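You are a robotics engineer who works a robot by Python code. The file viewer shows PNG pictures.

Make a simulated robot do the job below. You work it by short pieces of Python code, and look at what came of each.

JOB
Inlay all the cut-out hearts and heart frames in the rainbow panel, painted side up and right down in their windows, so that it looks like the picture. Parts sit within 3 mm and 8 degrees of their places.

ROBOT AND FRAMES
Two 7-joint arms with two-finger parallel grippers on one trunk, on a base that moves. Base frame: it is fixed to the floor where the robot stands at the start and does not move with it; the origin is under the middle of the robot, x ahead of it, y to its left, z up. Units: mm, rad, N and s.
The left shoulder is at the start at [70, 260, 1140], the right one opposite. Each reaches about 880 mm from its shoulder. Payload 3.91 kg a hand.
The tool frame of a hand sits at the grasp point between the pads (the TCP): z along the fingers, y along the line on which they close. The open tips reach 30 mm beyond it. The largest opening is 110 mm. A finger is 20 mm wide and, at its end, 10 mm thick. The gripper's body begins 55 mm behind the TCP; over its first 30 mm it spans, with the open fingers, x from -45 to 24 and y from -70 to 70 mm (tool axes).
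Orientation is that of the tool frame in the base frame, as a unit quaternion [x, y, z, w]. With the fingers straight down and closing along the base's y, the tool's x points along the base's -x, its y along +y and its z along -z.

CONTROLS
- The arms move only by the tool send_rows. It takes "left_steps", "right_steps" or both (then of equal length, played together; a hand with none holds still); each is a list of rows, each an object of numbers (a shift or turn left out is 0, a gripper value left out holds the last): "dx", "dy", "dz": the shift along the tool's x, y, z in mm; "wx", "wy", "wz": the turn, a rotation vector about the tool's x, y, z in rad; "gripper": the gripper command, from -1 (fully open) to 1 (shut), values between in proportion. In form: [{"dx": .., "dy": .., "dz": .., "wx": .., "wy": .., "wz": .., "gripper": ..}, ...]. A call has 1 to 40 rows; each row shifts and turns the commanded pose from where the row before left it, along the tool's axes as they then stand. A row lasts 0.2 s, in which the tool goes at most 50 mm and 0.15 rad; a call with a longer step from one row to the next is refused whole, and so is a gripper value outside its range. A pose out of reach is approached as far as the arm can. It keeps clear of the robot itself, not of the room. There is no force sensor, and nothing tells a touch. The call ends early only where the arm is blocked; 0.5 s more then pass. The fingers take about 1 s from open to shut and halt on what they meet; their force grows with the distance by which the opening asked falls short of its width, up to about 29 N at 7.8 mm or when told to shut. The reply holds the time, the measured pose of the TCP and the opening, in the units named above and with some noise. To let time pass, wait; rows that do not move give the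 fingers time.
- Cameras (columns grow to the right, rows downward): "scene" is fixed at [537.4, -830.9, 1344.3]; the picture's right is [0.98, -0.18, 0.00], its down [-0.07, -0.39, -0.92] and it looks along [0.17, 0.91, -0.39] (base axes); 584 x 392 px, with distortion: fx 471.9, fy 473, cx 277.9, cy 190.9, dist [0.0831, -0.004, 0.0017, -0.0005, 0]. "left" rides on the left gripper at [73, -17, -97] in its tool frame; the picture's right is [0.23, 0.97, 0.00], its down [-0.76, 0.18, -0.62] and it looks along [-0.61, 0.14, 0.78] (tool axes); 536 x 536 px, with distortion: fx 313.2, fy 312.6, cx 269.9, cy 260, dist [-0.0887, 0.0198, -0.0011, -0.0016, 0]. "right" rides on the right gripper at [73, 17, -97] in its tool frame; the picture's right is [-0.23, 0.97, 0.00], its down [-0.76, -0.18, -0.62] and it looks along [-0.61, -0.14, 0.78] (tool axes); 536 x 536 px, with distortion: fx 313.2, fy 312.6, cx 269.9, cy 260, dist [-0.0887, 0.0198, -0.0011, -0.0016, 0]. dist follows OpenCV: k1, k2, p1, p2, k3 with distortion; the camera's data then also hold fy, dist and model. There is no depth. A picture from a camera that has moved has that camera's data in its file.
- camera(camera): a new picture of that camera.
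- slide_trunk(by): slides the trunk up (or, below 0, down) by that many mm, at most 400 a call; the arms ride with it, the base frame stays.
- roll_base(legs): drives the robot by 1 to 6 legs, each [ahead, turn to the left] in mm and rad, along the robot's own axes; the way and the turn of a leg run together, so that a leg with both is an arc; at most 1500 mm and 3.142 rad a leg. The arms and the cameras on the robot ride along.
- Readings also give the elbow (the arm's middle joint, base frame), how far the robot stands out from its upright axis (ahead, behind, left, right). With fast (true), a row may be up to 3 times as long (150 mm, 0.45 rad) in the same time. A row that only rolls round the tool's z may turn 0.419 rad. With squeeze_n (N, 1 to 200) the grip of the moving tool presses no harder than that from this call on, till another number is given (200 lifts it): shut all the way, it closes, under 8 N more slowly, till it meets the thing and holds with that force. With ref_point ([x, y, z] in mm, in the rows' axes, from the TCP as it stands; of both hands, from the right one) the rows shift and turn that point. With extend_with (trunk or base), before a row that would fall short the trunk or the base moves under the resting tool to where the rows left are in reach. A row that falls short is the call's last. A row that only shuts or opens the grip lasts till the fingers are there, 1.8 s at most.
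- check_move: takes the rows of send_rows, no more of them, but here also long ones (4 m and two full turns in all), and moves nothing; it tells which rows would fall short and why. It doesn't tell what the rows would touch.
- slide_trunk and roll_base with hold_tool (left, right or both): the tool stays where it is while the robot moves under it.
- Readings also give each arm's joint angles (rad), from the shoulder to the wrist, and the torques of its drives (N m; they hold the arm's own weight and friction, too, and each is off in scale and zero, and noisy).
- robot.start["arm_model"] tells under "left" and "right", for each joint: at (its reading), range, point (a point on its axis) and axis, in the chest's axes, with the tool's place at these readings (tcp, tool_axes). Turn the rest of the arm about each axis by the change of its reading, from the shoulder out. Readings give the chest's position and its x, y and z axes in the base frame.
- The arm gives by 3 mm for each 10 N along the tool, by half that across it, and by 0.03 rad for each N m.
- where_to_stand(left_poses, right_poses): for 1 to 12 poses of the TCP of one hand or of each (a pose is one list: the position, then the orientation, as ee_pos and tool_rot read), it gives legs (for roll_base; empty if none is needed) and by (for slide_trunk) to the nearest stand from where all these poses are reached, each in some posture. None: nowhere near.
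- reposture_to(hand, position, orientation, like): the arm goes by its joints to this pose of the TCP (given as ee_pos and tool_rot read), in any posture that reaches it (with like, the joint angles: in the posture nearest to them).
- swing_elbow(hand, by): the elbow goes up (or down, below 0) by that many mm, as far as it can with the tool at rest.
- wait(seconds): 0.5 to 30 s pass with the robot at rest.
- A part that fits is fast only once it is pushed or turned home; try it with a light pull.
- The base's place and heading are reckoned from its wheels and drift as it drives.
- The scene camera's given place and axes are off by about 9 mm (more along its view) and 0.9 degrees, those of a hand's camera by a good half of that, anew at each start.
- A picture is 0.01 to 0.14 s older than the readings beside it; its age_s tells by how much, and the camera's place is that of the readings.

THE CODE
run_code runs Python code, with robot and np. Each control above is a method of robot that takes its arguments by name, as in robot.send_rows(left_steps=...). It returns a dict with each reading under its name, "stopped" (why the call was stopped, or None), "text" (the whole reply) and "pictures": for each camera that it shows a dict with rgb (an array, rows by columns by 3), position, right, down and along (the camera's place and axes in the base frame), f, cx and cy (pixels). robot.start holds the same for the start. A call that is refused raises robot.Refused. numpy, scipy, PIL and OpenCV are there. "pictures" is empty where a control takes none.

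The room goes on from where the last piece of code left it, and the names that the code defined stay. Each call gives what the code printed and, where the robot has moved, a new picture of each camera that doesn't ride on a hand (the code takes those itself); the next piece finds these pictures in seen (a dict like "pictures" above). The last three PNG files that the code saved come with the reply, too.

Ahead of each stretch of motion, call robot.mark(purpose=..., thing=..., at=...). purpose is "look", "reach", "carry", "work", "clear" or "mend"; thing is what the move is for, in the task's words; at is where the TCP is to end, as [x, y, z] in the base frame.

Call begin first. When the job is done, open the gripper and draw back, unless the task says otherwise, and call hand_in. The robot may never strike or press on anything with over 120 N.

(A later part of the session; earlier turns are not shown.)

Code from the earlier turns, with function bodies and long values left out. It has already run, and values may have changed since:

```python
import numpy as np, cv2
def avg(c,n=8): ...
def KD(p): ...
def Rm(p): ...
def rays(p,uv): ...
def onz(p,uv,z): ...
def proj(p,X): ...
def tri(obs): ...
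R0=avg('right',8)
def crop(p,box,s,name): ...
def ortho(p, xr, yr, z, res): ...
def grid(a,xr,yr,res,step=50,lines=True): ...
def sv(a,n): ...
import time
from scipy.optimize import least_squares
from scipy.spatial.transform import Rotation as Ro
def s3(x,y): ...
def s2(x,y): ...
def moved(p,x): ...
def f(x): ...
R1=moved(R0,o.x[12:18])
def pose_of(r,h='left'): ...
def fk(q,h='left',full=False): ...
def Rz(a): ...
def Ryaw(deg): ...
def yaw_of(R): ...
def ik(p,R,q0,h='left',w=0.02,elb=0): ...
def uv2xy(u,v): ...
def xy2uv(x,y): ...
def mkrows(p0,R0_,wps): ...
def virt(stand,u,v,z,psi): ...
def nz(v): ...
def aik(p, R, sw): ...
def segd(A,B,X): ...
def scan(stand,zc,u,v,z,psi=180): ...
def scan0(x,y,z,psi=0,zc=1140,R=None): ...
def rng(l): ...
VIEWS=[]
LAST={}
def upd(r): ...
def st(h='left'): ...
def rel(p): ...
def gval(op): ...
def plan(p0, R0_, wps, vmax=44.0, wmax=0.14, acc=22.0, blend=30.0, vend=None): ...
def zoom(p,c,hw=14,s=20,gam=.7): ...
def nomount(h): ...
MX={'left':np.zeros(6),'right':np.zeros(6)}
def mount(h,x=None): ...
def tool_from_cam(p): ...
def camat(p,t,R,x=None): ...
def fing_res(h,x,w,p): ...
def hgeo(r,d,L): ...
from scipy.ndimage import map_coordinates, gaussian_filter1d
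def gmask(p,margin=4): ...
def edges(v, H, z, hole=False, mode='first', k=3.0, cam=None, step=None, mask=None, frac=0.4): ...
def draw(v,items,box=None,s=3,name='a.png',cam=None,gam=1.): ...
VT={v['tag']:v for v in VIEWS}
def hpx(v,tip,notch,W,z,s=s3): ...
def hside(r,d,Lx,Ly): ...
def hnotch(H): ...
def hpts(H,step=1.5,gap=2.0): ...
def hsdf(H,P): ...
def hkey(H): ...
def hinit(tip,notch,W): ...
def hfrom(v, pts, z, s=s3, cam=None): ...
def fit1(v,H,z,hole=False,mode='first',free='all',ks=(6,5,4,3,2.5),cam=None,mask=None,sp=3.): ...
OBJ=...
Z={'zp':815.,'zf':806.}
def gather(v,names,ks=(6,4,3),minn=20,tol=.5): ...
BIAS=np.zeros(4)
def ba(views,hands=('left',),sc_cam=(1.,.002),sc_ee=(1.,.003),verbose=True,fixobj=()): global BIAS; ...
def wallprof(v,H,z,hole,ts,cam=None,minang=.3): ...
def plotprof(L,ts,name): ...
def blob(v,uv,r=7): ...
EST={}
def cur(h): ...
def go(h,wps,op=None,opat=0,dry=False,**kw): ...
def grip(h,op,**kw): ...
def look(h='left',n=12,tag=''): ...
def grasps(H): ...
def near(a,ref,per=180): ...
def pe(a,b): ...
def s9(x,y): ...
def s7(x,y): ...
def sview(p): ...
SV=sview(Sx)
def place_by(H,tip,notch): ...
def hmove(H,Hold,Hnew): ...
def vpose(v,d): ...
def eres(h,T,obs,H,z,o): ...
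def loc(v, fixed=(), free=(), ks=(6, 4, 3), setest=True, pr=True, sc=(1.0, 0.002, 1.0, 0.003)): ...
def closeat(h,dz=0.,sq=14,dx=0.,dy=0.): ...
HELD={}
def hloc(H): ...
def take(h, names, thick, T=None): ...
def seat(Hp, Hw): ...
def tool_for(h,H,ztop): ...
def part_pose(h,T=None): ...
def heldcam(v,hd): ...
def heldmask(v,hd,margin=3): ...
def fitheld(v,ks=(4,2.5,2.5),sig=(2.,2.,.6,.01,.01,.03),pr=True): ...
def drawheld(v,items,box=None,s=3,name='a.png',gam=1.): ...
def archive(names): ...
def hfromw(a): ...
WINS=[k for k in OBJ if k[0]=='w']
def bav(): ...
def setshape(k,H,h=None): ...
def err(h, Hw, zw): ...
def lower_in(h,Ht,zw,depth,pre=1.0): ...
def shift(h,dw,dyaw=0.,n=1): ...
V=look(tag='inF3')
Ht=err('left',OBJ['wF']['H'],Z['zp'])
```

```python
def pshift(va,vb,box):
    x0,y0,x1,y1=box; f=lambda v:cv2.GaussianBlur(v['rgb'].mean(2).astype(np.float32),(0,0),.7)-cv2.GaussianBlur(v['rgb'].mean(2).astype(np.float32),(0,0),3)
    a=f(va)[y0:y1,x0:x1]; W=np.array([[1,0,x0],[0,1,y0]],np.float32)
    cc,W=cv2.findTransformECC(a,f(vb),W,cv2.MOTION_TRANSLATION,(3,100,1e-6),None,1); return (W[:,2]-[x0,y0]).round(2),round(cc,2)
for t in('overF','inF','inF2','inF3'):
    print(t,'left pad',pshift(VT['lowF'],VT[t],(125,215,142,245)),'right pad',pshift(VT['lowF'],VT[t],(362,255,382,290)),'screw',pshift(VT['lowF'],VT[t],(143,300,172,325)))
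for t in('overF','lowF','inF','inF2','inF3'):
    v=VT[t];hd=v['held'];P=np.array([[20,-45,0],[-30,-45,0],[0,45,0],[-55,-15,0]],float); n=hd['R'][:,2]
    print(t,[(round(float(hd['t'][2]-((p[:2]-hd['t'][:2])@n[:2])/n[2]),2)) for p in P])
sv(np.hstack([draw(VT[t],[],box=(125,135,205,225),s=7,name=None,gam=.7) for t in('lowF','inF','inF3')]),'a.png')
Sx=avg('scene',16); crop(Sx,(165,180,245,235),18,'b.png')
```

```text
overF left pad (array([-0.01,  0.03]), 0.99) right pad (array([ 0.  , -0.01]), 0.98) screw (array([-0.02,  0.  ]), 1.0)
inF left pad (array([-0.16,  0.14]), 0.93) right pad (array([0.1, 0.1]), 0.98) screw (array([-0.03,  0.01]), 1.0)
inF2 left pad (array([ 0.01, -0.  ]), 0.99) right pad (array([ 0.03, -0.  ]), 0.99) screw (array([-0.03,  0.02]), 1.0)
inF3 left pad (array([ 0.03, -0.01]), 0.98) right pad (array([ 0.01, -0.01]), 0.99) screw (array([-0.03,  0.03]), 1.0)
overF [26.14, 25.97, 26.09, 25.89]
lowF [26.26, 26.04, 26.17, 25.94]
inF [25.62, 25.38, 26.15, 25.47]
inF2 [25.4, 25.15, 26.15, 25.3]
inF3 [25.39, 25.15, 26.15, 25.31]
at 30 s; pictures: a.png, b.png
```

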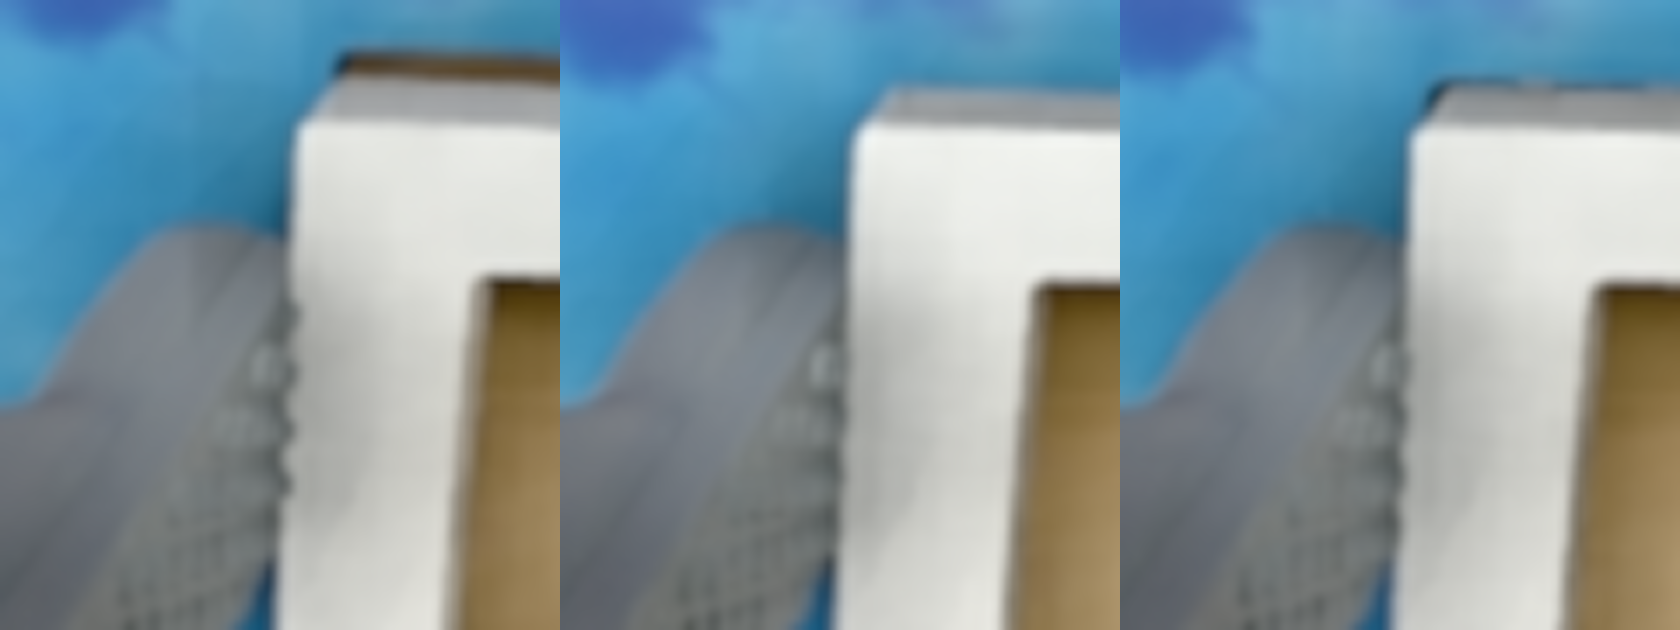

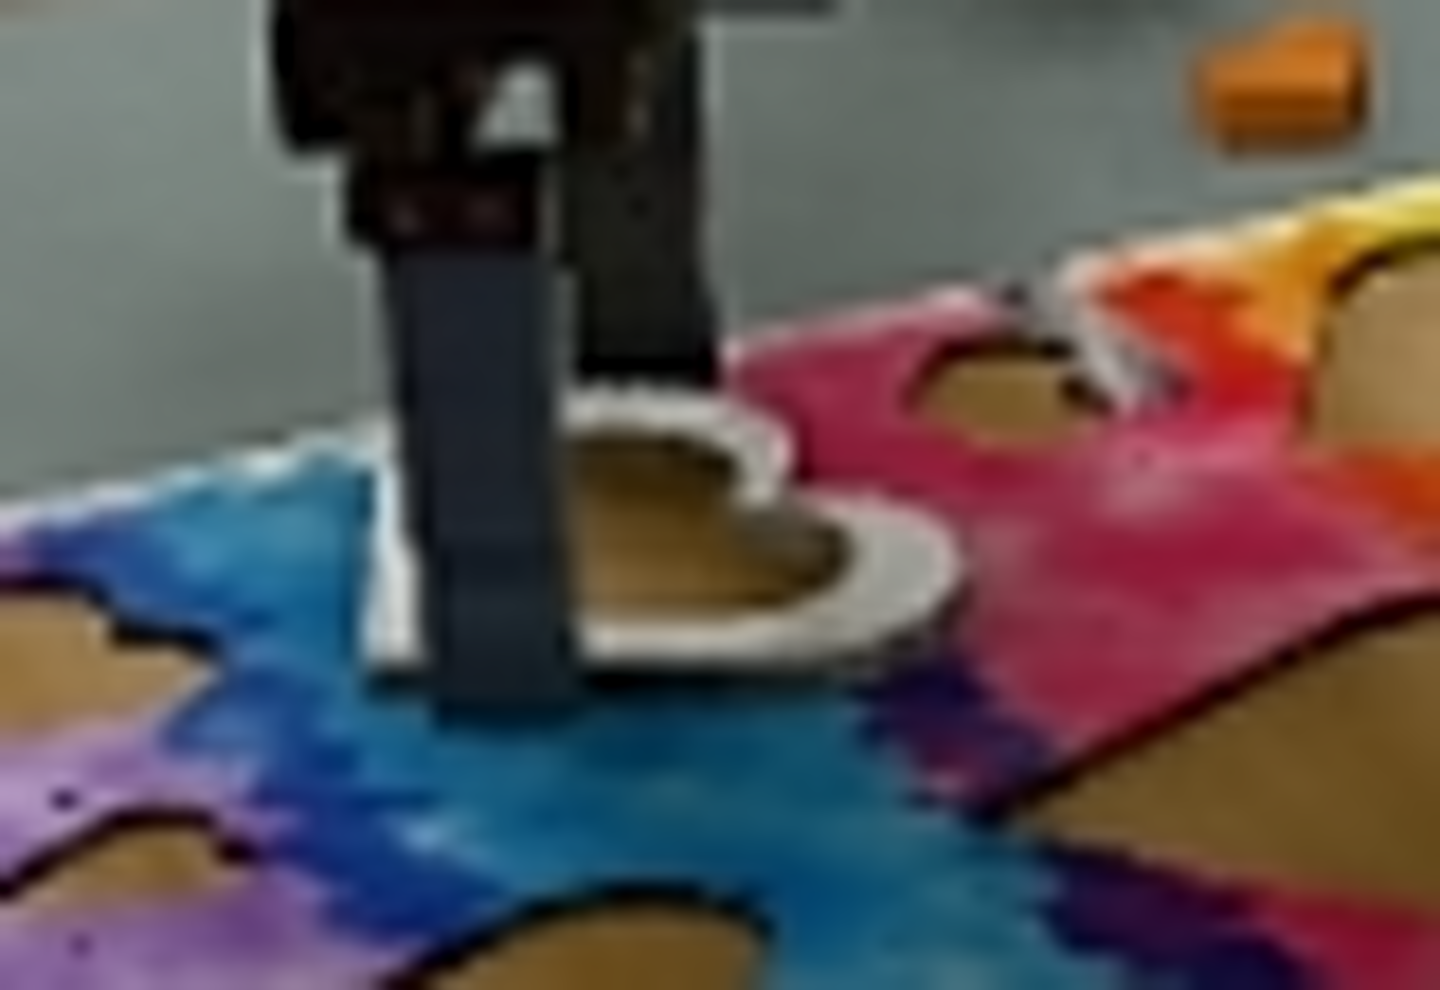

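```python
robot.mark(purpose='clear',thing='white heart frame',at=[514,275,880])
upd(robot.send_rows(left_steps=[{},{},{},{'gripper':gval(98)}],squeeze_n=200)); st(); print(LAST['left_joint torques'])
V=look(tag='relF'); fitheld(V,sig=(3,3,3,.03,.03,.03)); T=loc(V,WINS,ks=(4,3)); Ht=err('left',OBJ['wF']['H'],Z['zp'])
_=draw(V,[],box=(140,120,380,310),s=6,name='b.png')
```

```text
left t 31.1 pos [515.3 275.4 850.3] yaw -11.4 z-axis [-0.006  0.003 -1.   ] open 97.8 q [1.475, 0.719, -1.988, 2.119, -1.19, -0.3, 2.723] elbow [489.0, 488.9, 1205.9] chest [118.1, -0.5, 1246.5]
[15.26, 1.11, 4.96, 2.52, -0.36, 0.18, 0.46]
held: shift [ 0.22 -1.21  2.33] rot [-9.5  2.3  0.9] n 579 e80 0.16 t [-14.96  -2.42  27.96]
relF pose [514.41 275.34 849.69] yaw -11.36 z [-4.7  0.5] sd [0.04 0.05 0.07 0.77 0.98 0.47] 
  vs cam [ 1.2  -1.69 -0.56] [0.5 0.  1.3] vs ee [-0.89 -0.06 -0.61] [-2.1 -1.1  0.1] vs plan [ 0.4   0.49 -0.04] [0.1 4.5 2.9]
   {'wD': (32, 0.13), 'wI': (95, 0.15), 'wH': (91, 0.16), 'wJ': (29, 0.21)}
err xy [ 0.03 -0.11] yaw 0.08 h -3.73 (-3.82..-3.64) gap min 0.17 (play 0.41, misfit 0.08)
at 31 s; pictures: scene, b.png
```

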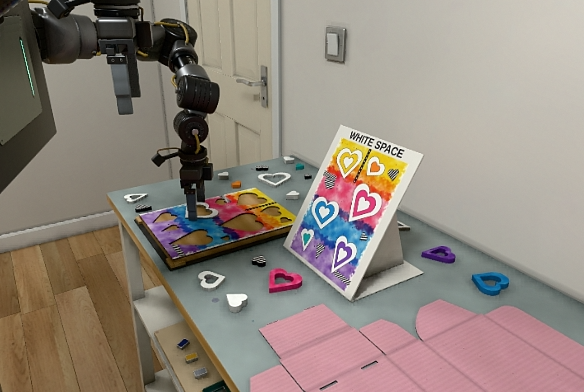

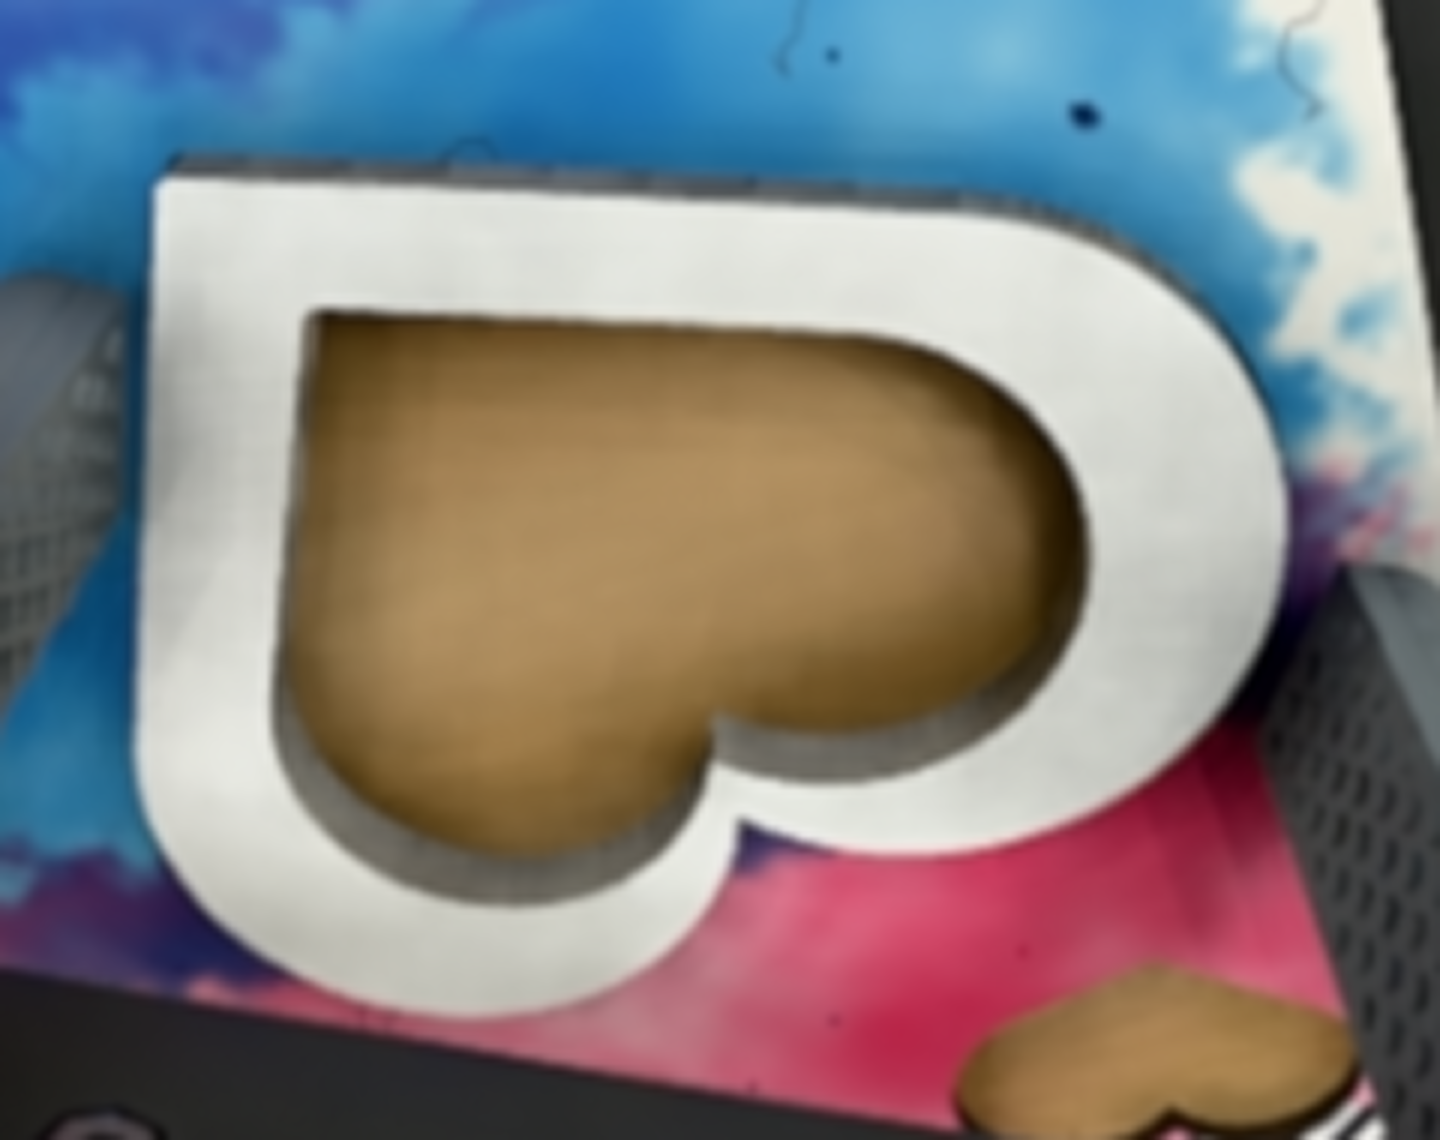

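```python
PLAY=0.55
FITS={'Fo':'wF','Eo':'wE','Ao':'wA','Jo':'wJ','Bo':'wB','Ho':'wH'}   # part outline -> hole it sits in
ZT={'zo':('zp',5.,.12)}
def base_name(k): return k.split('@')[0]
def offres(Hp,Hw,c):
    a=hloc(Hp);b=hloc(Hw);P=[]
    for sg,r in((1,a[3]),(-1,a[4])):
        ha,sl=hside(r,a[5],a[6],sg*a[7]); P.append([-a[6]+3*np.cos(ha),a[7]+sg*3*np.sin(ha)])
    o=[]
    for sg,r,p in((1,b[3],P[0]),(-1,b[4],P[1])):
        ha,sl=hside(r,b[5],b[6],sg*b[7]); o.append(-(p[0]+b[6])*np.sin(ha)+sg*(p[1]-b[7])*np.cos(ha)+c)
    return np.r_[b[3]-a[3]-c,b[4]-a[4]-c,b[5]-a[5],o]
def offshape(H,c):
    H=np.array(H,float); return np.r_[H[:3],least_squares(lambda s:offres(np.r_[H[:3],s],H,c),H[3:]-[c,c,0,c,0]).x]
def ba(views,hands=('left',),sc_cam=(.9,.0015),sc_ee=(1.,.002),verbose=True,its=5):
    global BIAS,PLAY
    names=sorted({k for v in views for k in v['obs']}); zs=sorted({OBJ[k]['z'] for k in names})
    idx={};n=0
    def add(k,m):
        nonlocal n; idx[k]=slice(n,n+m); n+=m
    for h in hands: add(h,7)
    add('bias',4);add('play',1)
    for z in zs: add(z,1)
    for k in names: add(k,8)
    for i in range(len(views)): add(i,6)
    x0=np.zeros(n)
    for h in hands: x0[idx[h]]=np.r_[MX[h],9.7]
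    for z in zs: x0[idx[z]]=Z[z]
    for k in names: x0[idx[k]]=OBJ[k]['H']
    for i,v in enumerate(views): x0[idx[i]]=v.get('dx',np.zeros(6))
    x0[idx['bias']]=BIAS; x0[idx['play']]=PLAY
    blocks=[]
    for i,v in enumerate(views):
        h=v['hand']; ee=np.r_[v['tcp']-v['T0'][0],Ro.from_matrix(v['R']@v['T0'][1].T).as_rotvec()]; v['ee']=ee
        blocks.append(([i],lambda d,ee=ee:np.r_[d/np.repeat(sc_cam,3),(d-ee)/np.repeat(sc_ee,3)],0))
        for k,(ray,sc,w) in v['obs'].items():
            def f(m,d,H,z,b,v=v,ray=ray,sc=sc,w=w,o=OBJ[k],h=h):
                t,R=vpose(v,d); c,M=mount(h,m[:6]); C=t+R@c; D=ray@(M@R.T); P=C+D*((z[0]-C[2])/D[:,2])[:,None]
                j=2 if o['mode']=='win' else 0
                return (hsdf(H,P)*sc*(-1 if o['hole'] else 1)-np.where(w,b[j+1],b[j])*o.get('b',1))/.5
            blocks.append(([h,i,k,OBJ[k]['z'],'bias'],f,1))
    for h in hands:
        p=[v for v in views if v['hand']==h][0]
        blocks.append(([h],lambda m,h=h,p=p:np.r_[fing_res(h,m[:6],m[6],p)/.4,m[:3]/5,m[3:6]/.009,(m[6]-10)/.5],0))
    blocks.append((['bias'],lambda b:b/.3,0)); blocks.append((['play'],lambda c:(c-.55)/.3,0))
    for z,(z0,d,s) in ZT.items():
        if z in idx and z0 in idx: blocks.append(([z,z0],lambda a,b,d=d,s=s:(a-b-d)/s,0))
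    first={}
    for k in names:
        blocks.append(([k],lambda H,H0=OBJ[k]['H'].copy():(H-H0)/[30,30,1,3,3,3,5,5],0))
        b=base_name(k)
        if b in first: blocks.append(([k,first[b]],lambda a,b:(a-b)[3:]/.01,0))
        else: first[b]=k
    for p,w in FITS.items():
        if p in first and w in first: blocks.append(([first[p],first[w],'play'],lambda a,b,c:offres(a,b,c[0])/.04,0))
    x=x0
    for it in range(its):
        A=np.eye(n)*1e-9;g=np.zeros(n);cost=0
        for keys,f,rob in blocks:
            a=[x[idx[k]].copy() for k in keys]; r=f(*a); J=[];cols=[]
            for ai,k in zip(a,keys):
                for j in range(len(ai)):
                    ai[j]+=1e-5; J.append((f(*a)-r)/1e-5); ai[j]-=1e-5; cols.append(idx[k].start+j)
            J=np.array(J); wt=1/(1+(r/.6)**2) if (rob and it>0) else np.ones(len(r))
            A[np.ix_(cols,cols)]+=(J*wt)@J.T; g[cols]+=(J*wt)@r; cost+=(wt*r*r).sum()
        x=x-np.linalg.solve(A,g)
    sd=np.sqrt(np.diag(np.linalg.inv(A)))
    for h in hands: MX[h]=x[idx[h]][:6].copy()
    BIAS=x[idx['bias']].copy(); PLAY=x[idx['play']][0]
    for z in zs: Z[z]=float(x[idx[z]][0])
    for k in names: OBJ[k]['H']=x[idx[k]].copy()
    for k in OBJ:
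        if k not in names and base_name(k) in first: OBJ[k]['H'][3:]=OBJ[first[base_name(k)]]['H'][3:]
    for i,v in enumerate(views): v['dx']=x[idx[i]].copy(); v['cam']=camat(v,*vpose(v,v['dx']))
    if verbose:
        print('cost',round(cost,1),'bias',BIAS.round(2),'play %.3f +- %.3f'%(PLAY,sd[idx['play']][0]))
        for h in hands: print(h,x[idx[h]].round(4))
        print({z:round(Z[z],2) for z in zs})
for k in('Fo','Fo_in'):
    OBJ[k+'@0']=OBJ.pop(k+'0')
    for v in VIEWS:
        if k+'0' in v['obs']: v['obs'][k+'@0']=v['obs'].pop(k+'0')
Z['zo']=Z['zp']+5
def put(h,zkey):
    hd=HELD.pop(h); t,R=EST[h]; t,R=t+R@hd['t'],R@hd['R']; H0=hloc(hd['H'][hd['names'][0]]); H1=H0.copy(); H1[:3]=t[0],t[1],np.arctan2(R[1,0],R[0,0])
    for k in hd['names']: OBJ[k]['H']=hmove(hd['H'][k],H0,H1); OBJ[k]['z']=zkey
put('left','zo')
V['obs'].pop('wF',None); m=V['mask']; V['mask']=gmask(V); gather(V,['Fo','Fo_in'],ks=(4,3)); V['mask']=m
for t in('inF','inF2','inF3'): VT[t]['obs']={}
t0=time.time(); ba(bav()); print(time.time()-t0)
for k in ['wF','Fo','Fo_in','wE','Eo']: print(k,OBJ[k]['H'].round(2))
print(seat(OBJ['Fo']['H'],OBJ['wF']['H'])); print(V['cam']['T'][0])
```

```text
cost 368.6 bias [ 0.31  0.38  0.01 -0.36] play 0.573 +- 0.064
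left [ 0.8839  3.3298 -7.6386  0.0024 -0.001  -0.0089  9.6772]
{'zf': 806.42, 'zo': 822.41, 'zp': 817.57}
4.11966609954834
wF [528.24 270.56   0.55  29.81  27.03  23.83  55.96  -9.41]
Fo [527.94 270.49   0.55  29.24  26.45  23.81  55.22  -9.32]
Fo_in [525.19 269.33   0.55  21.14  19.14  16.62  39.47  -6.49]
wE [638.48 191.98   0.13  26.25  29.53  23.31  76.09   1.99]
Eo [749.05 507.67   1.51  25.68  28.95  23.31  75.15   1.94]
(array([528.23966409, 270.56207162,   0.54571214,  29.23900449,  26.45048239,  23.8128883 ,  55.22309457,  -9.31980948]), np.float64(0.5806362888230967), np.float64(0.015526537643335114))
[514.25353085 275.74748215 849.92205812]
at 31 s; pictures: none, as the robot has not moved
```

```python
for gam in (1.,1.6,2.2):
    out=[]
    for t,k in [('start','Fo@0'),('trunk','Fo@0'),('mid','Fo@0'),('hovF','Fo@0'),('atF2','Fo@1'),('relF','Fo')]:
        v=dict(VT[t]); v['rgb']=(np.clip(v['rgb'],0,255)/255)**gam*255; v['mask']=gmask(v); rr=[]
        for kk in (k,k.replace('Fo','Fo_in')):
            o=OBJ[kk]; uv,sc,w=edges(v,o['H'],Z[o['z']],o['hole'],'white',2.5); e=hsdf(o['H'],onz(v['cam'],uv,Z[o['z']]))*sc*(-1 if o['hole'] else 1); rr+=list(e)
        out.append(round(float(np.median(rr)),2))
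    print(gam,out)
# thickness of the other kinds from two views
print('orange tip',tri([(VT['mid']['cam'],s3(1210,366)),(VT['hovF']['cam'],s3(1457,134))]))
print('orange notch',tri([(VT['mid']['cam'],s3(1225,272)),(VT['hovF']['cam'],s3(1368,37)),(VT['atF']['cam'],s3(1516,194))]))
print('core tip',tri([(VT['mid']['cam'],s3(1324,36)),(VT['start']['cam'],s3(940,628))]))
crop(VT['trunk'],(0,0,536,340),3,'a.png'); crop(VT['rolled'],(0,0,536,340),3,'b.png')
```

```text
1.0 [0.35, 0.3, 0.39, 0.33, 0.34, 0.33]
1.6 [0.27, 0.2, 0.24, 0.18, 0.19, 0.15]
2.2 [0.2, 0.09, 0.11, 0.05, 0.06, 0.02]
orange tip (array([641.14479593, 450.75173032, 807.7542555 ]), [np.float64(0.059044662610350386), np.float64(0.05904466261071081)])
orange notch (array([626.84383623, 471.80451374, 809.66553932]), [np.float64(0.19575336426922452), np.float64(0.4800263517681292), np.float64(0.32804726681435886)])
core tip (array([613.96444593, 527.15402211, 802.23592258]), [np.float64(0.23252041511514088), np.float64(0.23252041511526753)])
at 31 s; pictures: a.png, b.png
```

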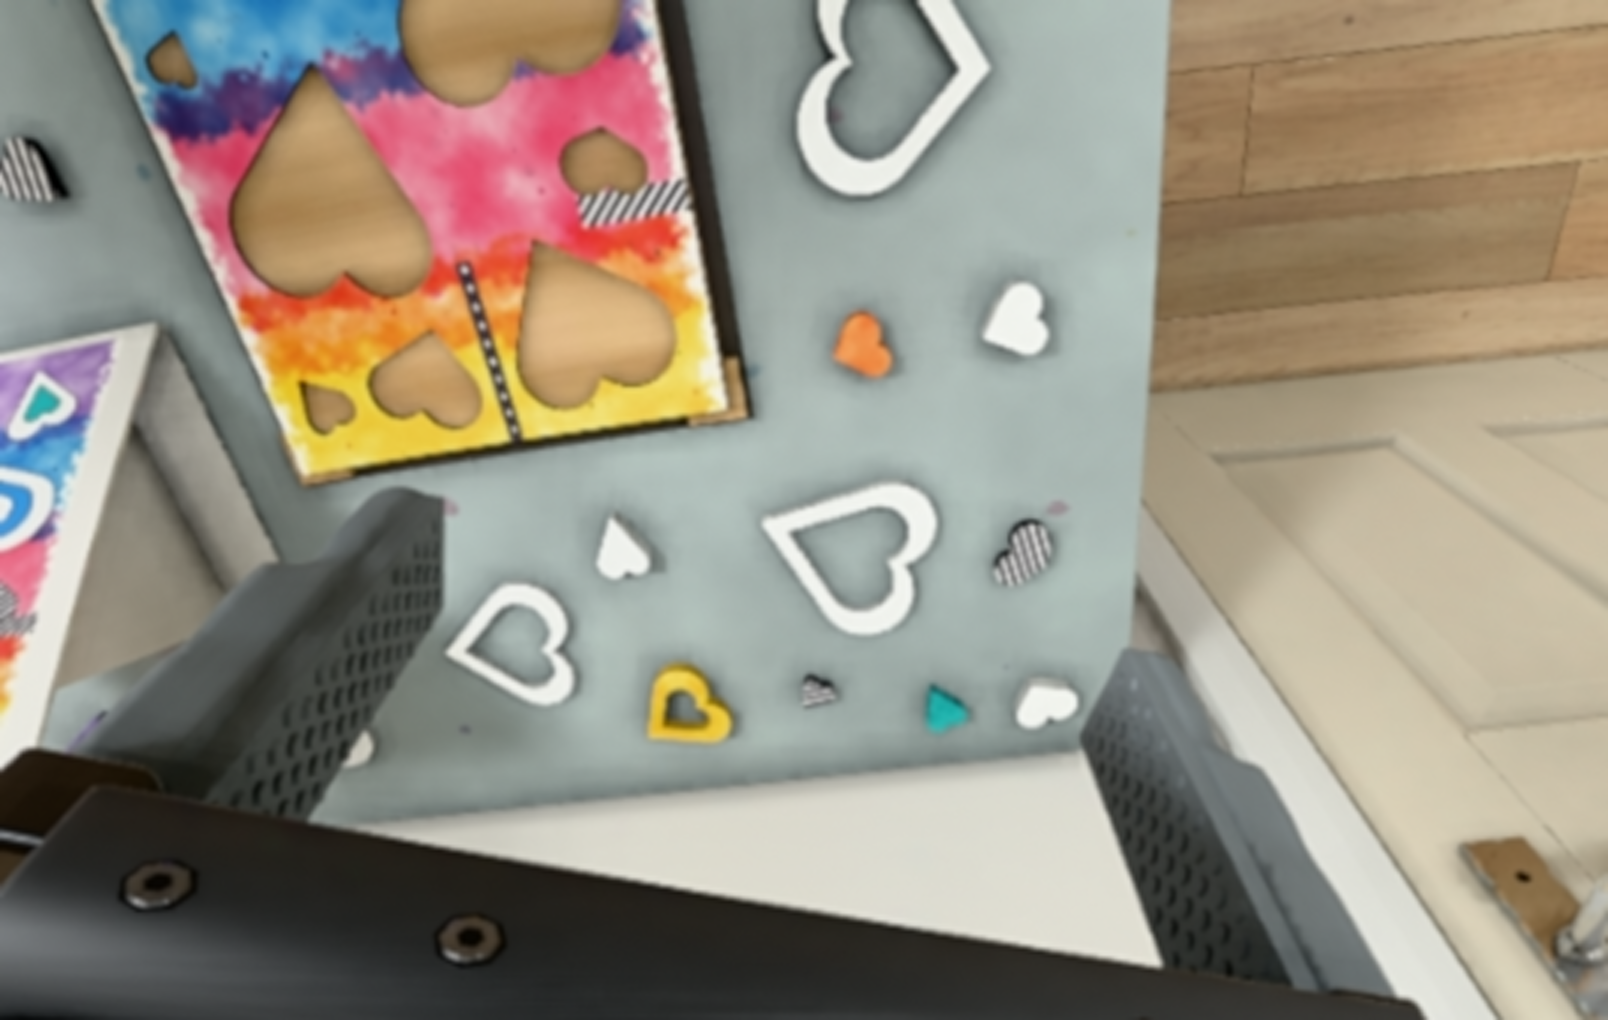

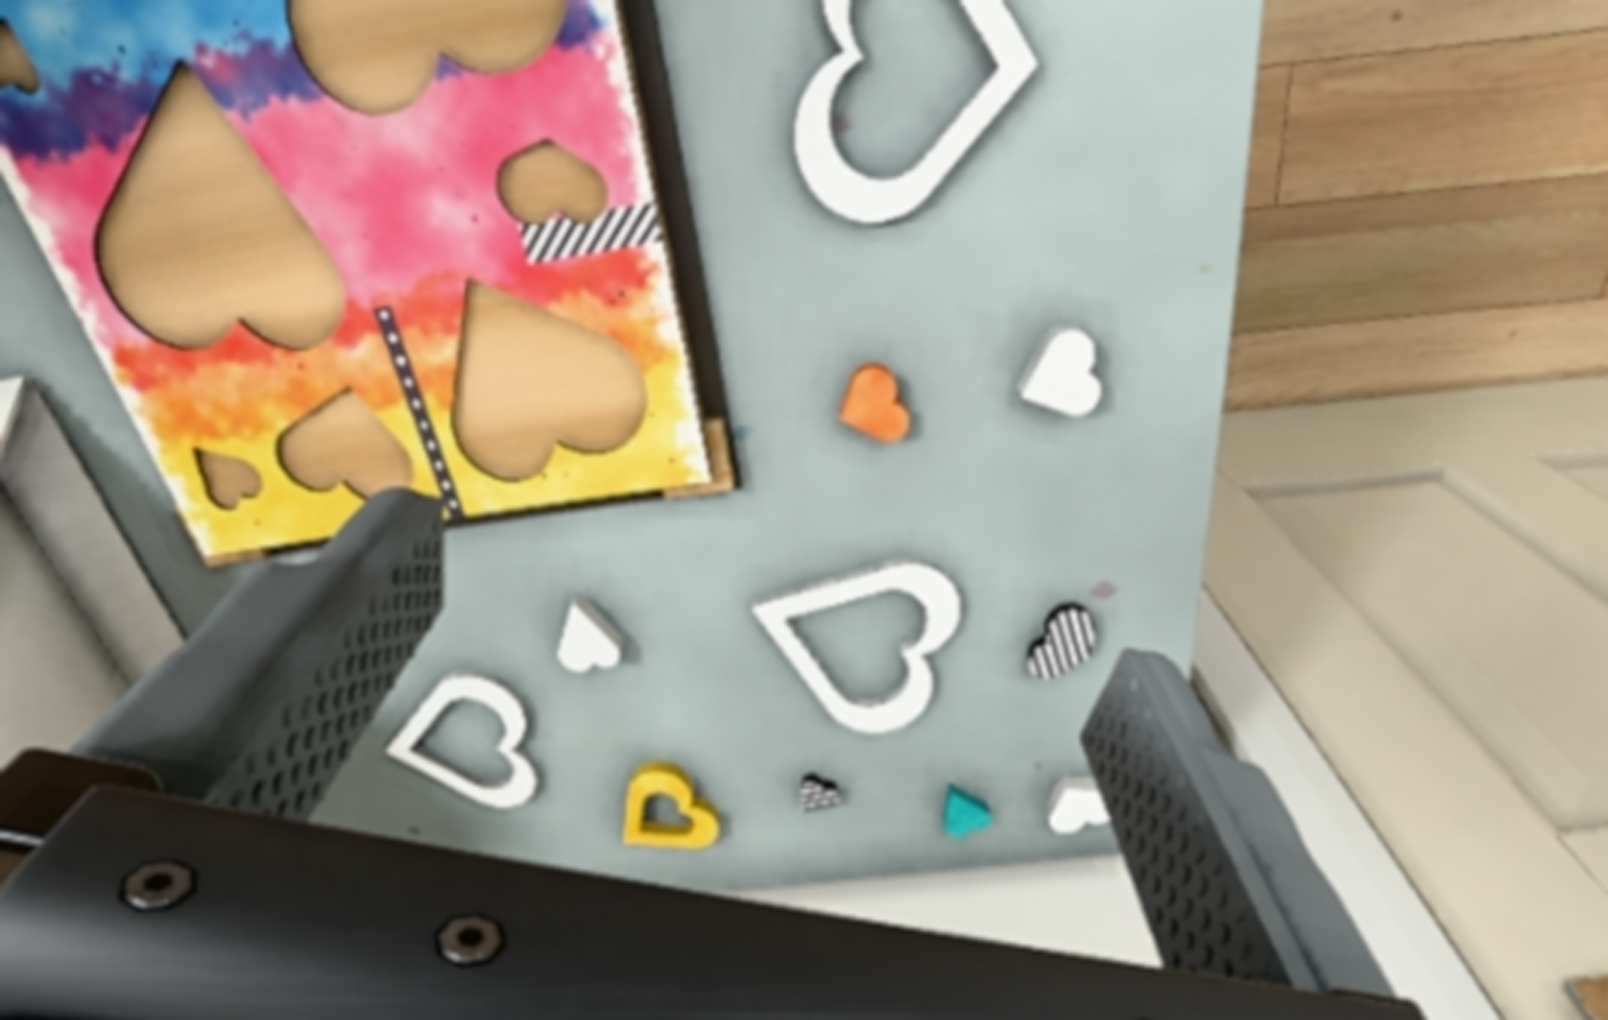

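```python
def lin(v):
    if v.get('_lin') is None or v['_lin'][0] is not v['rgb']: v['_lin']=(v['rgb'],((np.clip(v['rgb'],0,255)/255)**2.2).astype(np.float32))
    return v['_lin'][1]
def edges(v,H,z,hole=False,mode='first',k=3.,cam=None,step=None,mask=None,frac=.4):
    c=cam or v['cam']; dist=np.linalg.norm(np.r_[H[:2],z]-c['position'])
    P,N=hpts(H,step or max(.8,2*dist/313),gap=max(1.5,3*dist/313))
    if hole: N=-N
    P3=np.c_[P,np.full(len(P),z)];N3=np.c_[N,np.zeros(len(P))];T3=np.c_[-N[:,1],N[:,0],np.zeros(len(P))]
    uv=proj(c,P3); t=proj(c,P3+.1*T3)-uv; dn=(proj(c,P3+.1*N3)-uv)*10
    hh,ww=v['rgb'].shape[:2]; ok=(uv[:,0]>3)&(uv[:,0]<ww-4)&(uv[:,1]>3)&(uv[:,1]<hh-4)
    mk=v['mask'] if mask is None else mask
    ok[ok]=mk[uv[ok,1].round().astype(int),uv[ok,0].round().astype(int)]==0
    if ok.sum()<3: return np.zeros((0,2)),np.zeros(0),np.zeros(0,bool)
    uv,t,dn,P3,N3=uv[ok],t[ok],dn[ok],P3[ok],N3[ok]
    t/=np.linalg.norm(t,axis=1,keepdims=True); n=np.c_[t[:,1],-t[:,0]]; n*=np.sign((n*dn).sum(1))[:,None]; sc=(n*dn).sum(1)
    wall=((c['position']-P3)*N3).sum(1)>0
    s=np.arange(-k-1,k+1.01,.25); G=uv[:,None,None,:]+s[None,:,None,None]*n[:,None,None,:]+np.array([-.7,0,.7])[None,None,:,None]*t[:,None,None,:]
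    L=lin(v); pr=np.stack([map_coordinates(L[...,i],[G[...,1],G[...,0]],order=1,mode='nearest').mean(2) for i in range(3)],-1)
    d=gaussian_filter1d(pr,2.2,axis=1,order=1,mode='nearest')*4*116/((pr.mean(1,keepdims=True)+.02)**.545)
    g=np.linalg.norm(d,axis=2)
    if mode=='white': g=np.maximum(-d.mean(2),0)*1.7
    if mode=='win': g=np.where(wall[:,None]&(d.mean(2)>0),0,g)
    out=[];keep=[]
    for i in range(len(uv)):
        gi=g[i]; pk=[j for j in range(4,len(s)-4) if gi[j]>=gi[j-1] and gi[j]>gi[j+1] and gi[j]>9]
        if not pk: continue
        mx=max(gi[j] for j in pk)
        if mode in('first','white'): j=[j for j in pk if gi[j]>=frac*mx][0]
        else: j=max(pk,key=lambda j:gi[j]*np.exp(-.5*(s[j]/k)**2))
        de=gi[j-1]-2*gi[j]+gi[j+1]; off=s[j]+(.25*.5*(gi[j-1]-gi[j+1])/de if de<0 else 0)
        out.append(uv[i]+off*n[i]);keep.append(i)
    return np.array(out).reshape(-1,2),sc[keep],wall[keep]
for v in bav():
    ks_=list(v['obs']); m=v['mask']
    for k in ks_:
        v['mask']=gmask(v) if k[0]!='w' else m; gather(v,[k],ks=(3,),minn=12)
    v['mask']=m
ba(bav())
for k in WINS+['Fo','Fo_in','Eo']: print(k,OBJ[k]['H'].round(2))
# part table
THICK={'o':8.,'m':13.,'c':18.}
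def addpart(k,hole,v,tip,notch,zk,mode,s=s3,cam=None):
    a=onz(cam or v['cam'],[s(*tip),s(*notch)],Z[zk])[:,:2]
    OBJ[k]=dict(H=place_by(offshape(OBJ[hole]['H'],PLAY),*a),z=zk,hole=False,mode=mode); FITS[k]=hole
addpart('Ho','wH',SV,(430,568),(243,622),'zf','white',s9)
RV0=dict(R0,hand='right',open=110.); RV0['cam']=R1
addpart('Bo','wB',RV0,(650,533),(647,488),'zf','white',s2)
def j7at(h,p,R,sw=70):
    ch=np.array(LAST['chest position']); C=np.array(LAST['chest axes']).T; q=C.T@(np.array(p)-ch); Rr=C.T@R
    if h=='right': M=np.diag([1.,-1,1]); q=M@q; Rr=M@Rr@M
    for s_ in sorted(range(-100,111,5),key=lambda s_:abs(s_-sw)):
        o=[x for br,x,_ in aik(q,Rr,np.radians(s_)) if br==0]
        if o: return o[0][6]*(1 if h=='left' else -1)*(1 if h=='left' else -1)
    return None
def options(h,k,Hw=None):
    H=OBJ[k]['H']; Hw=OBJ[FITS[k]]['H'] if Hw is None else Hw; p0,R0_=cur(h); y0=yaw_of(R0_); j0=LAST[h+'_joint angles'][6]; out=[]
    Ht=H.copy();Ht[:3]=Hw[:3]; dth=np.degrees(Hw[2]-H[2]); sg=1 if h=='left' else -1
    for si,(g,gt) in enumerate(zip(grasps(H),grasps(Ht))):
        for fl in(90,-90):
            ps=near(g[1]+fl,0,360); pt=near(ps+dth,0,360)
            a=j7at(h,np.r_[g[0],835],Ryaw(ps)); b=j7at(h,np.r_[gt[0],852],Ryaw(pt))
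            print(f' side {si} fl {fl} width {g[2]:.1f} foot {g[3]:.0f}/{g[4]:.0f} at {g[0].round()} psi {ps:.0f} -> {pt:.0f}  j7 {j0:.2f} -> {a if a is None else round(a,2)} -> {b if b is None else round(b,2)}')
for k in('Ho','Bo','Eo'): print(k,OBJ[k]['H'].round(1)); options('left',k)
```

```text
cost 365.9 bias [ 0.2   0.22  0.08 -0.26] play 0.909 +- 0.064
left [ 0.7987  3.4514 -7.6846  0.003  -0.0004 -0.0086  9.6737]
{'zf': 806.42, 'zo': 822.43, 'zp': 817.67}
wB [706.74 237.35   0.11  18.59  16.    14.14  35.07   7.53]
wC [729.88 185.78   0.76   9.65   8.08   7.04  23.08  -1.51]
wF [528.11 270.39   0.55  30.08  27.31  23.82  56.3   -9.41]
wA [664.54 325.49   0.62  26.51  23.08  20.62  59.62  -0.37]
wD [578.12 322.07   0.16  10.95  12.71   9.67  17.74  -1.59]
wI [461.38 194.16   0.57   8.93   7.93   6.66  36.15   4.09]
wG [580.21 119.32  -0.08   6.13   7.15   5.33  17.4    1.48]
wE [638.44 191.76   0.14  26.58  29.74  23.34  76.44   2.29]
wH [443.46 259.91   0.64  13.86  15.44  11.97  50.45  -5.92]
wJ [522.4  136.74   0.21  19.84  22.86  17.79  75.7   -5.4 ]
Fo [527.8  270.39   0.55  29.17  26.39  23.81  55.12  -9.26]
Fo_in [525.06 269.28   0.55  21.22  19.21  16.67  39.59  -6.49]
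Eo [749.   507.51   1.51  25.68  28.84  23.34  74.95   2.22]
Ho [333.8 414.4  -2.7  13.   14.5  12.   48.6  -5.8]
 side 0 fl 90 width 47.2 foot 37/50 at [337. 421.] psi 59 -> -109  j7 2.72 -> -2.78 -> 1.32
 side 0 fl -90 width 47.2 foot 37/50 at [337. 421.] psi -121 -> 71  j7 2.72 -> 0.36 -> -1.82
 side 1 fl 90 width 49.3 foot 37/47 at [339. 415.] psi -180 -> 12  j7 2.72 -> -0.64 -> -2.86
 side 1 fl -90 width 49.3 foot 37/47 at [339. 415.] psi 0 -> -168  j7 2.72 -> 2.5 -> 0.29
Bo [529.5 -19.2   3.3  17.7  15.1  14.1  33.9   7.4]
 side 0 fl 90 width 53.8 foot 11/30 at [537. -13.] psi 50 -> -132  j7 2.72 -> -2.1 -> 0.22
 side 0 fl -90 width 53.8 foot 11/30 at [537. -13.] psi -130 -> 48  j7 2.72 -> 1.04 -> -2.92
 side 1 fl 90 width 49.2 foot 14/37 at [536. -29.] psi 133 -> -48  j7 2.72 -> -0.65 -> 1.65
 side 1 fl -90 width 49.2 foot 14/37 at [536. -29.] psi -47 -> 132  j7 2.72 -> 2.49 -> -1.5
Eo [749.  507.5   1.5  25.7  28.8  23.3  75.    2.2]
 side 0 fl 90 width 92.8 foot 47/74 at [757. 497.] psi -59 -> -137  j7 2.72 -> 0.88 -> 0.44
 side 0 fl -90 width 92.8 foot 47/74 at [757. 497.] psi 121 -> 43  j7 2.72 -> -2.26 -> -2.71
 side 1 fl 90 width 90.2 foot 44/74 at [740. 496.] psi 46 -> -32  j7 2.72 -> 2.33 -> 2.25
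 side 1 fl -90 width 90.2 foot 44/74 at [740. 496.] psi -134 -> 148  j7 2.72 -> -0.81 -> -0.89
at 31 s; pictures: none, as the robot has not moved
```

```python
def feat(v,kind):
    a=np.clip(v['rgb'],0,255).astype(np.float32)
    if kind=='white': return a.min(2)
    if kind=='sat': return (a.max(2)-a.min(2))*.5+a.max(2)*.5*((a.max(2)-a.min(2))>60)
def cscore(v,F,P,N,z,cam=None,w=1.2):
    c=cam or v['cam']; ui=proj(c,np.c_[P-N*w,np.full(len(P),z)]); uo=proj(c,np.c_[P+N*w,np.full(len(P),z)])
    g=lambda A,u:map_coordinates(A,[u[:,1],u[:,0]],order=1 if A is F else 0,mode='nearest')
    return np.clip(g(F,ui)-g(F,uo),-40,60)*(g(v['mask'],ui)==0)*(g(v['mask'],uo)==0)
def coarse(v,k,kind='white',rng_=9,ang=16,w=1.2):
    H=OBJ[k]['H']; z=Z[OBJ[k]['z']]; F=feat(v,kind); best=(-1e9,None); ce=hpts(H,2,1)[0].mean(0)
    gx=np.array([[a,b] for a in np.arange(-rng_,rng_+.1,1.) for b in np.arange(-rng_,rng_+.1,1.)])
    for da in np.radians(np.arange(-ang,ang+.1,2)):
        H1=H.copy(); H1[:2]=ce+Rz(da)[:2,:2]@(H[:2]-ce); H1[2]+=da; P,N=hpts(H1,max(1.5,H[3]/5),1)
        s=cscore(v,F,(P[None]+gx[:,None]).reshape(-1,2),np.tile(N,(len(gx),1)),z,w=w).reshape(len(gx),-1).mean(1); i=s.argmax()
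        if s[i]>best[0]: H2=H1.copy();H2[:2]+=gx[i];best=(s[i],H2)
    print('coarse',k,round(best[0],1),(best[1]-H)[:3].round(2))
    if k+'_in' in OBJ: OBJ[k+'_in']['H']=hmove(OBJ[k+'_in']['H'],H,best[1])
    OBJ[k]['H']=best[1]
def findhole(v,k,kind='white'):
    H=OBJ[k]['H']; z=Z[OBJ[k]['z']]; F=feat(v,kind); best=(-1e9,None); Q=Rz(H[2])[:2,:2]
    gx=np.array([[a,b] for a in np.arange(-12,3.1,.75) for b in np.arange(-3,3.1,.75)])@Q.T
    for s_ in np.arange(.4,.82,.02):
        H1=H.copy();H1[3:]*=s_; P,N=hpts(H1,1.5,1)
        s=cscore(v,F,(P[None]+gx[:,None]).reshape(-1,2),np.tile(-N,(len(gx),1)),z).reshape(len(gx),-1).mean(1); i=s.argmax()
        if s[i]>best[0]: H2=H1.copy();H2[:2]+=gx[i];best=(s[i],H2,s_)
    Hh,e,n=fit1(v,best[1],z,True,OBJ[k]['mode'],ks=(4,3,2.5)); print('hole',round(best[0],1),round(best[2],2),Hh.round(2),round(e,2),n)
    OBJ[k+'_in']=dict(H=Hh,z=OBJ[k]['z'],hole=True,mode=OBJ[k]['mode'])
def body(k): return [k]+([k+'_in'] if k+'_in' in OBJ else [])
def ov(names): return [(OBJ[k]['H'],Z[OBJ[k]['z']]) for k in names]
def fused(v,west=0.):
    ee=np.r_[v['tcp']-v['T0'][0],Ro.from_matrix(v['R']@v['T0'][1].T).as_rotvec()]; v['dx']=.42*ee; v['cam']=camat(v,*vpose(v,v['dx'])); EST[v['hand']]=v['cam']['T']
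GR={}
def togrip(h,k,side,psi,thing,up=32,via=(),extra=11,hov=30,**kw):
    g=grasps(OBJ[k]['H'])[side]; GR[h]=dict(k=k,side=side,psi=psi,thing=thing); z=Z[OBJ[k]['z']]; ps=near(g[1]+90,psi); p0,R0_=cur(h)
    robot.mark(purpose='reach',thing=thing,at=[float(g[0][0]),float(g[0][1]),float(z+26)])
    wps=([(p0+[0,0,up],R0_)] if up else [])+list(via)+[(np.r_[g[0],z+30+hov+14],Ryaw(ps)),(np.r_[g[0],z+30+hov],Ryaw(ps))]
    go(h,wps,op=min(g[2]+extra,110),opat=3 if up else 0,**{**dict(blend=18,vend=9),**kw}); st(h)
    v=look(h,tag='hov'+k); fused(v); return v
V=togrip('left','Ho',1,0,'small white heart frame')
coarse(V,'Ho'); print(fit1(V,OBJ['Ho']['H'],Z['zf'],mode='white')); OBJ['Ho']['H']=fit1(V,OBJ['Ho']['H'],Z['zf'],mode='white',free='pose')[0]; findhole(V,'Ho')
_=draw(V,ov(body('Ho')))
```

```text
left t 34.6 pos [340.  414.4 862.7] yaw 0.3 z-axis [ 0.002 -0.004 -1.   ] open 60.1 q [1.761, 1.323, -2.534, 2.505, -0.997, -0.565, 2.559] elbow [299.8, 623.2, 1244.5] chest [120.3, 1.2, 1245.8]
coarse Ho 59.2 [-1.61  4.02 -0.1 ]
(array([333.47183183, 418.37485014,  -2.80643968,  13.05307645,  14.70730433,  11.8532628 ,  48.67632619,  -5.90480546]), np.float64(0.12119473562965709), 160)
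hole 60.0 0.52 [339.71 421.09  -2.81   7.62   8.52   6.38  27.26  -3.35] 0.12 85
at 35 s; pictures: scene, a.png
```

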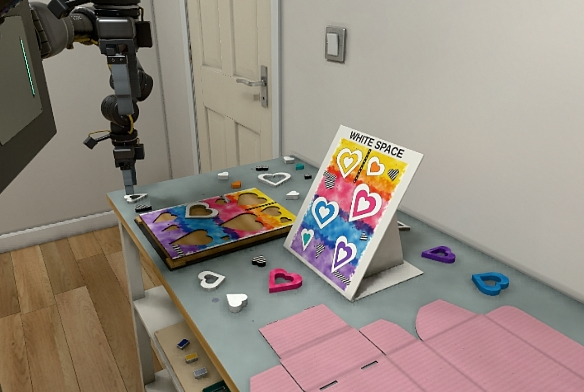

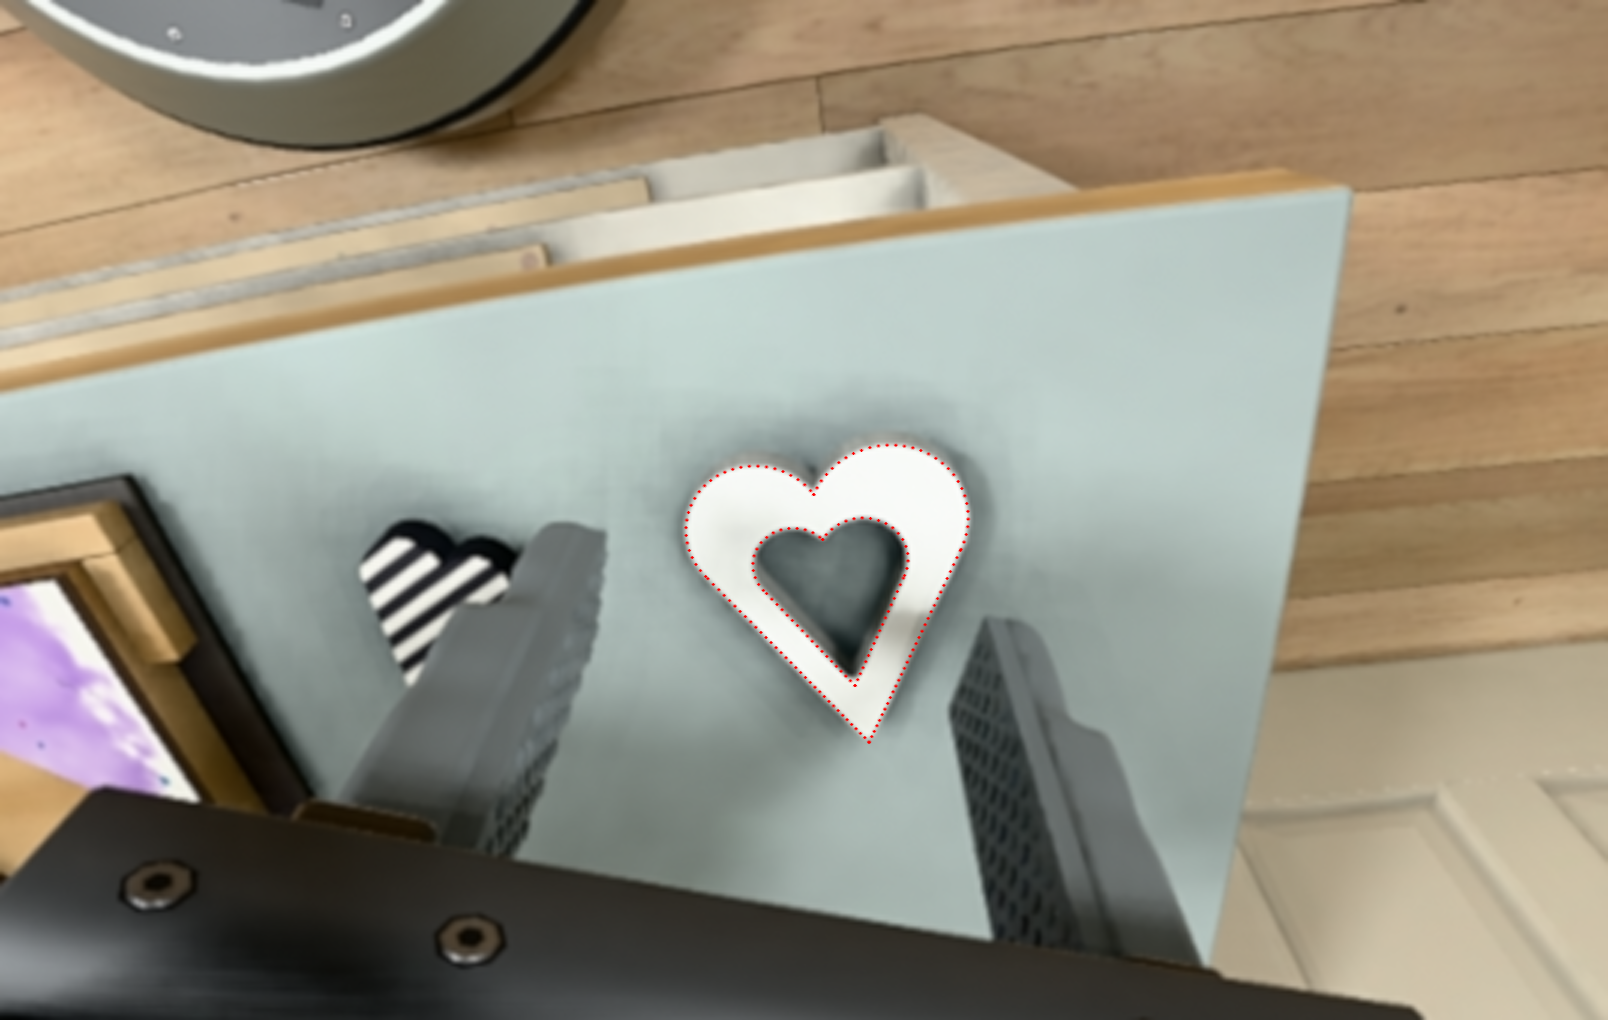

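```python
def lastba(n=14):
    vs=bav(); ba(vs,hands=tuple(sorted({v['hand'] for v in vs})),its=3); v=VIEWS[-1]
    if v['obs']: EST[v['hand']]=v['cam']['T']
def down(h,depth=4.,extra=None):
    G=GR[h];k=G['k']; g=grasps(OBJ[k]['H'])[G['side']]; ps=near(g[1]+90,G['psi']); z=Z[OBJ[k]['z']]+30-depth; G['depth']=depth; G['w']=g[2]
    go(h,[(np.r_[g[0],z+16],Ryaw(ps)),(np.r_[g[0],z],Ryaw(ps))],vmax=20,acc=10,vend=4,blend=6); st(h)
    v=look(h,tag='at'+k); T=loc(v,[],[tuple(body(k))]); g=grasps(OBJ[k]['H'])[G['side']]
    e=T[1].T@(np.r_[g[0],Z[OBJ[k]['z']]]-T[0]); da=near(g[1]+90,G['psi'])-yaw_of(T[1]); print('grasp in tool',e.round(2),'yaw %.1f'%da)
    ok=k in v['obs'] and abs(e[0])<4 and abs(e[1])<3.5 and abs(da)<4 and abs(e[2]-30+depth)<2.5
    return v,e,ok
def shut(h,e,sq=14):
    G=GR[h];k=G['k']; dz=e[2]-30+G['depth']
    closeat(h,dz if (dz>.9 or dz<-1.2) else 0.,sq)
    archive(body(k)); take(h,body(k),THICK[G.get('kind',k[1])]); v=look(h,tag='grip'+k); fitheld(v,sig=(2,3,.6,.003,.003,.06),ks=(8,4,2.5,2.5)); print('width',round(G['w'],2))
    return v
gather(V,body('Ho'),ks=(3,)); lastba(); print(OBJ['Ho']['H'].round(2),OBJ['wH']['H'].round(2),V['dx'].round(3))
V,e,ok=down('left',3.8)
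if ok: V=shut('left',e); drawheld(V,[])
else: draw(V,ov(body('Ho')))
```

```text
cost 376.1 bias [ 0.2   0.22  0.08 -0.26] play 0.909 +- 0.060
left [ 0.8062  3.452  -7.6844  0.003  -0.0004 -0.0086  9.6741]
{'zf': 806.34, 'zo': 822.37, 'zp': 817.61}
[333.59 418.41  -2.8   12.94  14.56  11.94  48.59  -5.8 ] [443.45 259.9    0.64  13.85  15.46  11.96  50.43  -5.97] [ 0.298  0.048 -0.118  0.    -0.    -0.   ]
left t 35.9 pos [337.2 420.1 833.3] yaw -5.2 z-axis [ 0.002  0.006 -1.   ] open 60.1 q [1.553, 1.34, -2.407, 2.423, -0.93, -0.611, 2.358] elbow [292.8, 625.1, 1217.3] chest [118.9, -0.9, 1244.9]
atHo pose [337.41 421.48 833.04] yaw -5.02 z [2.3 4.9] sd [0.71 0.71 0.12 1.53 1.49 1.66] 
  vs cam [-0.21 -1.38  0.16] [-0.2  0.7 -1.1] vs ee [ 0.21  1.38 -0.26] [-1.   0.   2.5] vs plan [-1.18  2.71  0.5 ] [ 4.9 -2.3  2.8]
   {'Ho': (187, 0.1), 'Ho_in': (100, 0.1)}
grasp in tool [-1.47 -1.78 26.69] yaw -0.1
left t 36.9 pos [338.8 419.4 832.4] yaw -5.0 z-axis [ 0.002  0.004 -1.   ] open 48.7 q [1.552, 1.339, -2.405, 2.423, -0.929, -0.611, 2.358] elbow [294.3, 625.7, 1219.8] chest [118.8, -0.8, 1245.0]
held: shift [-0.19  1.69 -0.68] rot [-1.3 -0.6 -2.3] n 288 e80 0.11 t [ 3.29 -0.89 26.  ]
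width 49.23
at 37 s; pictures: scene, a.png
```

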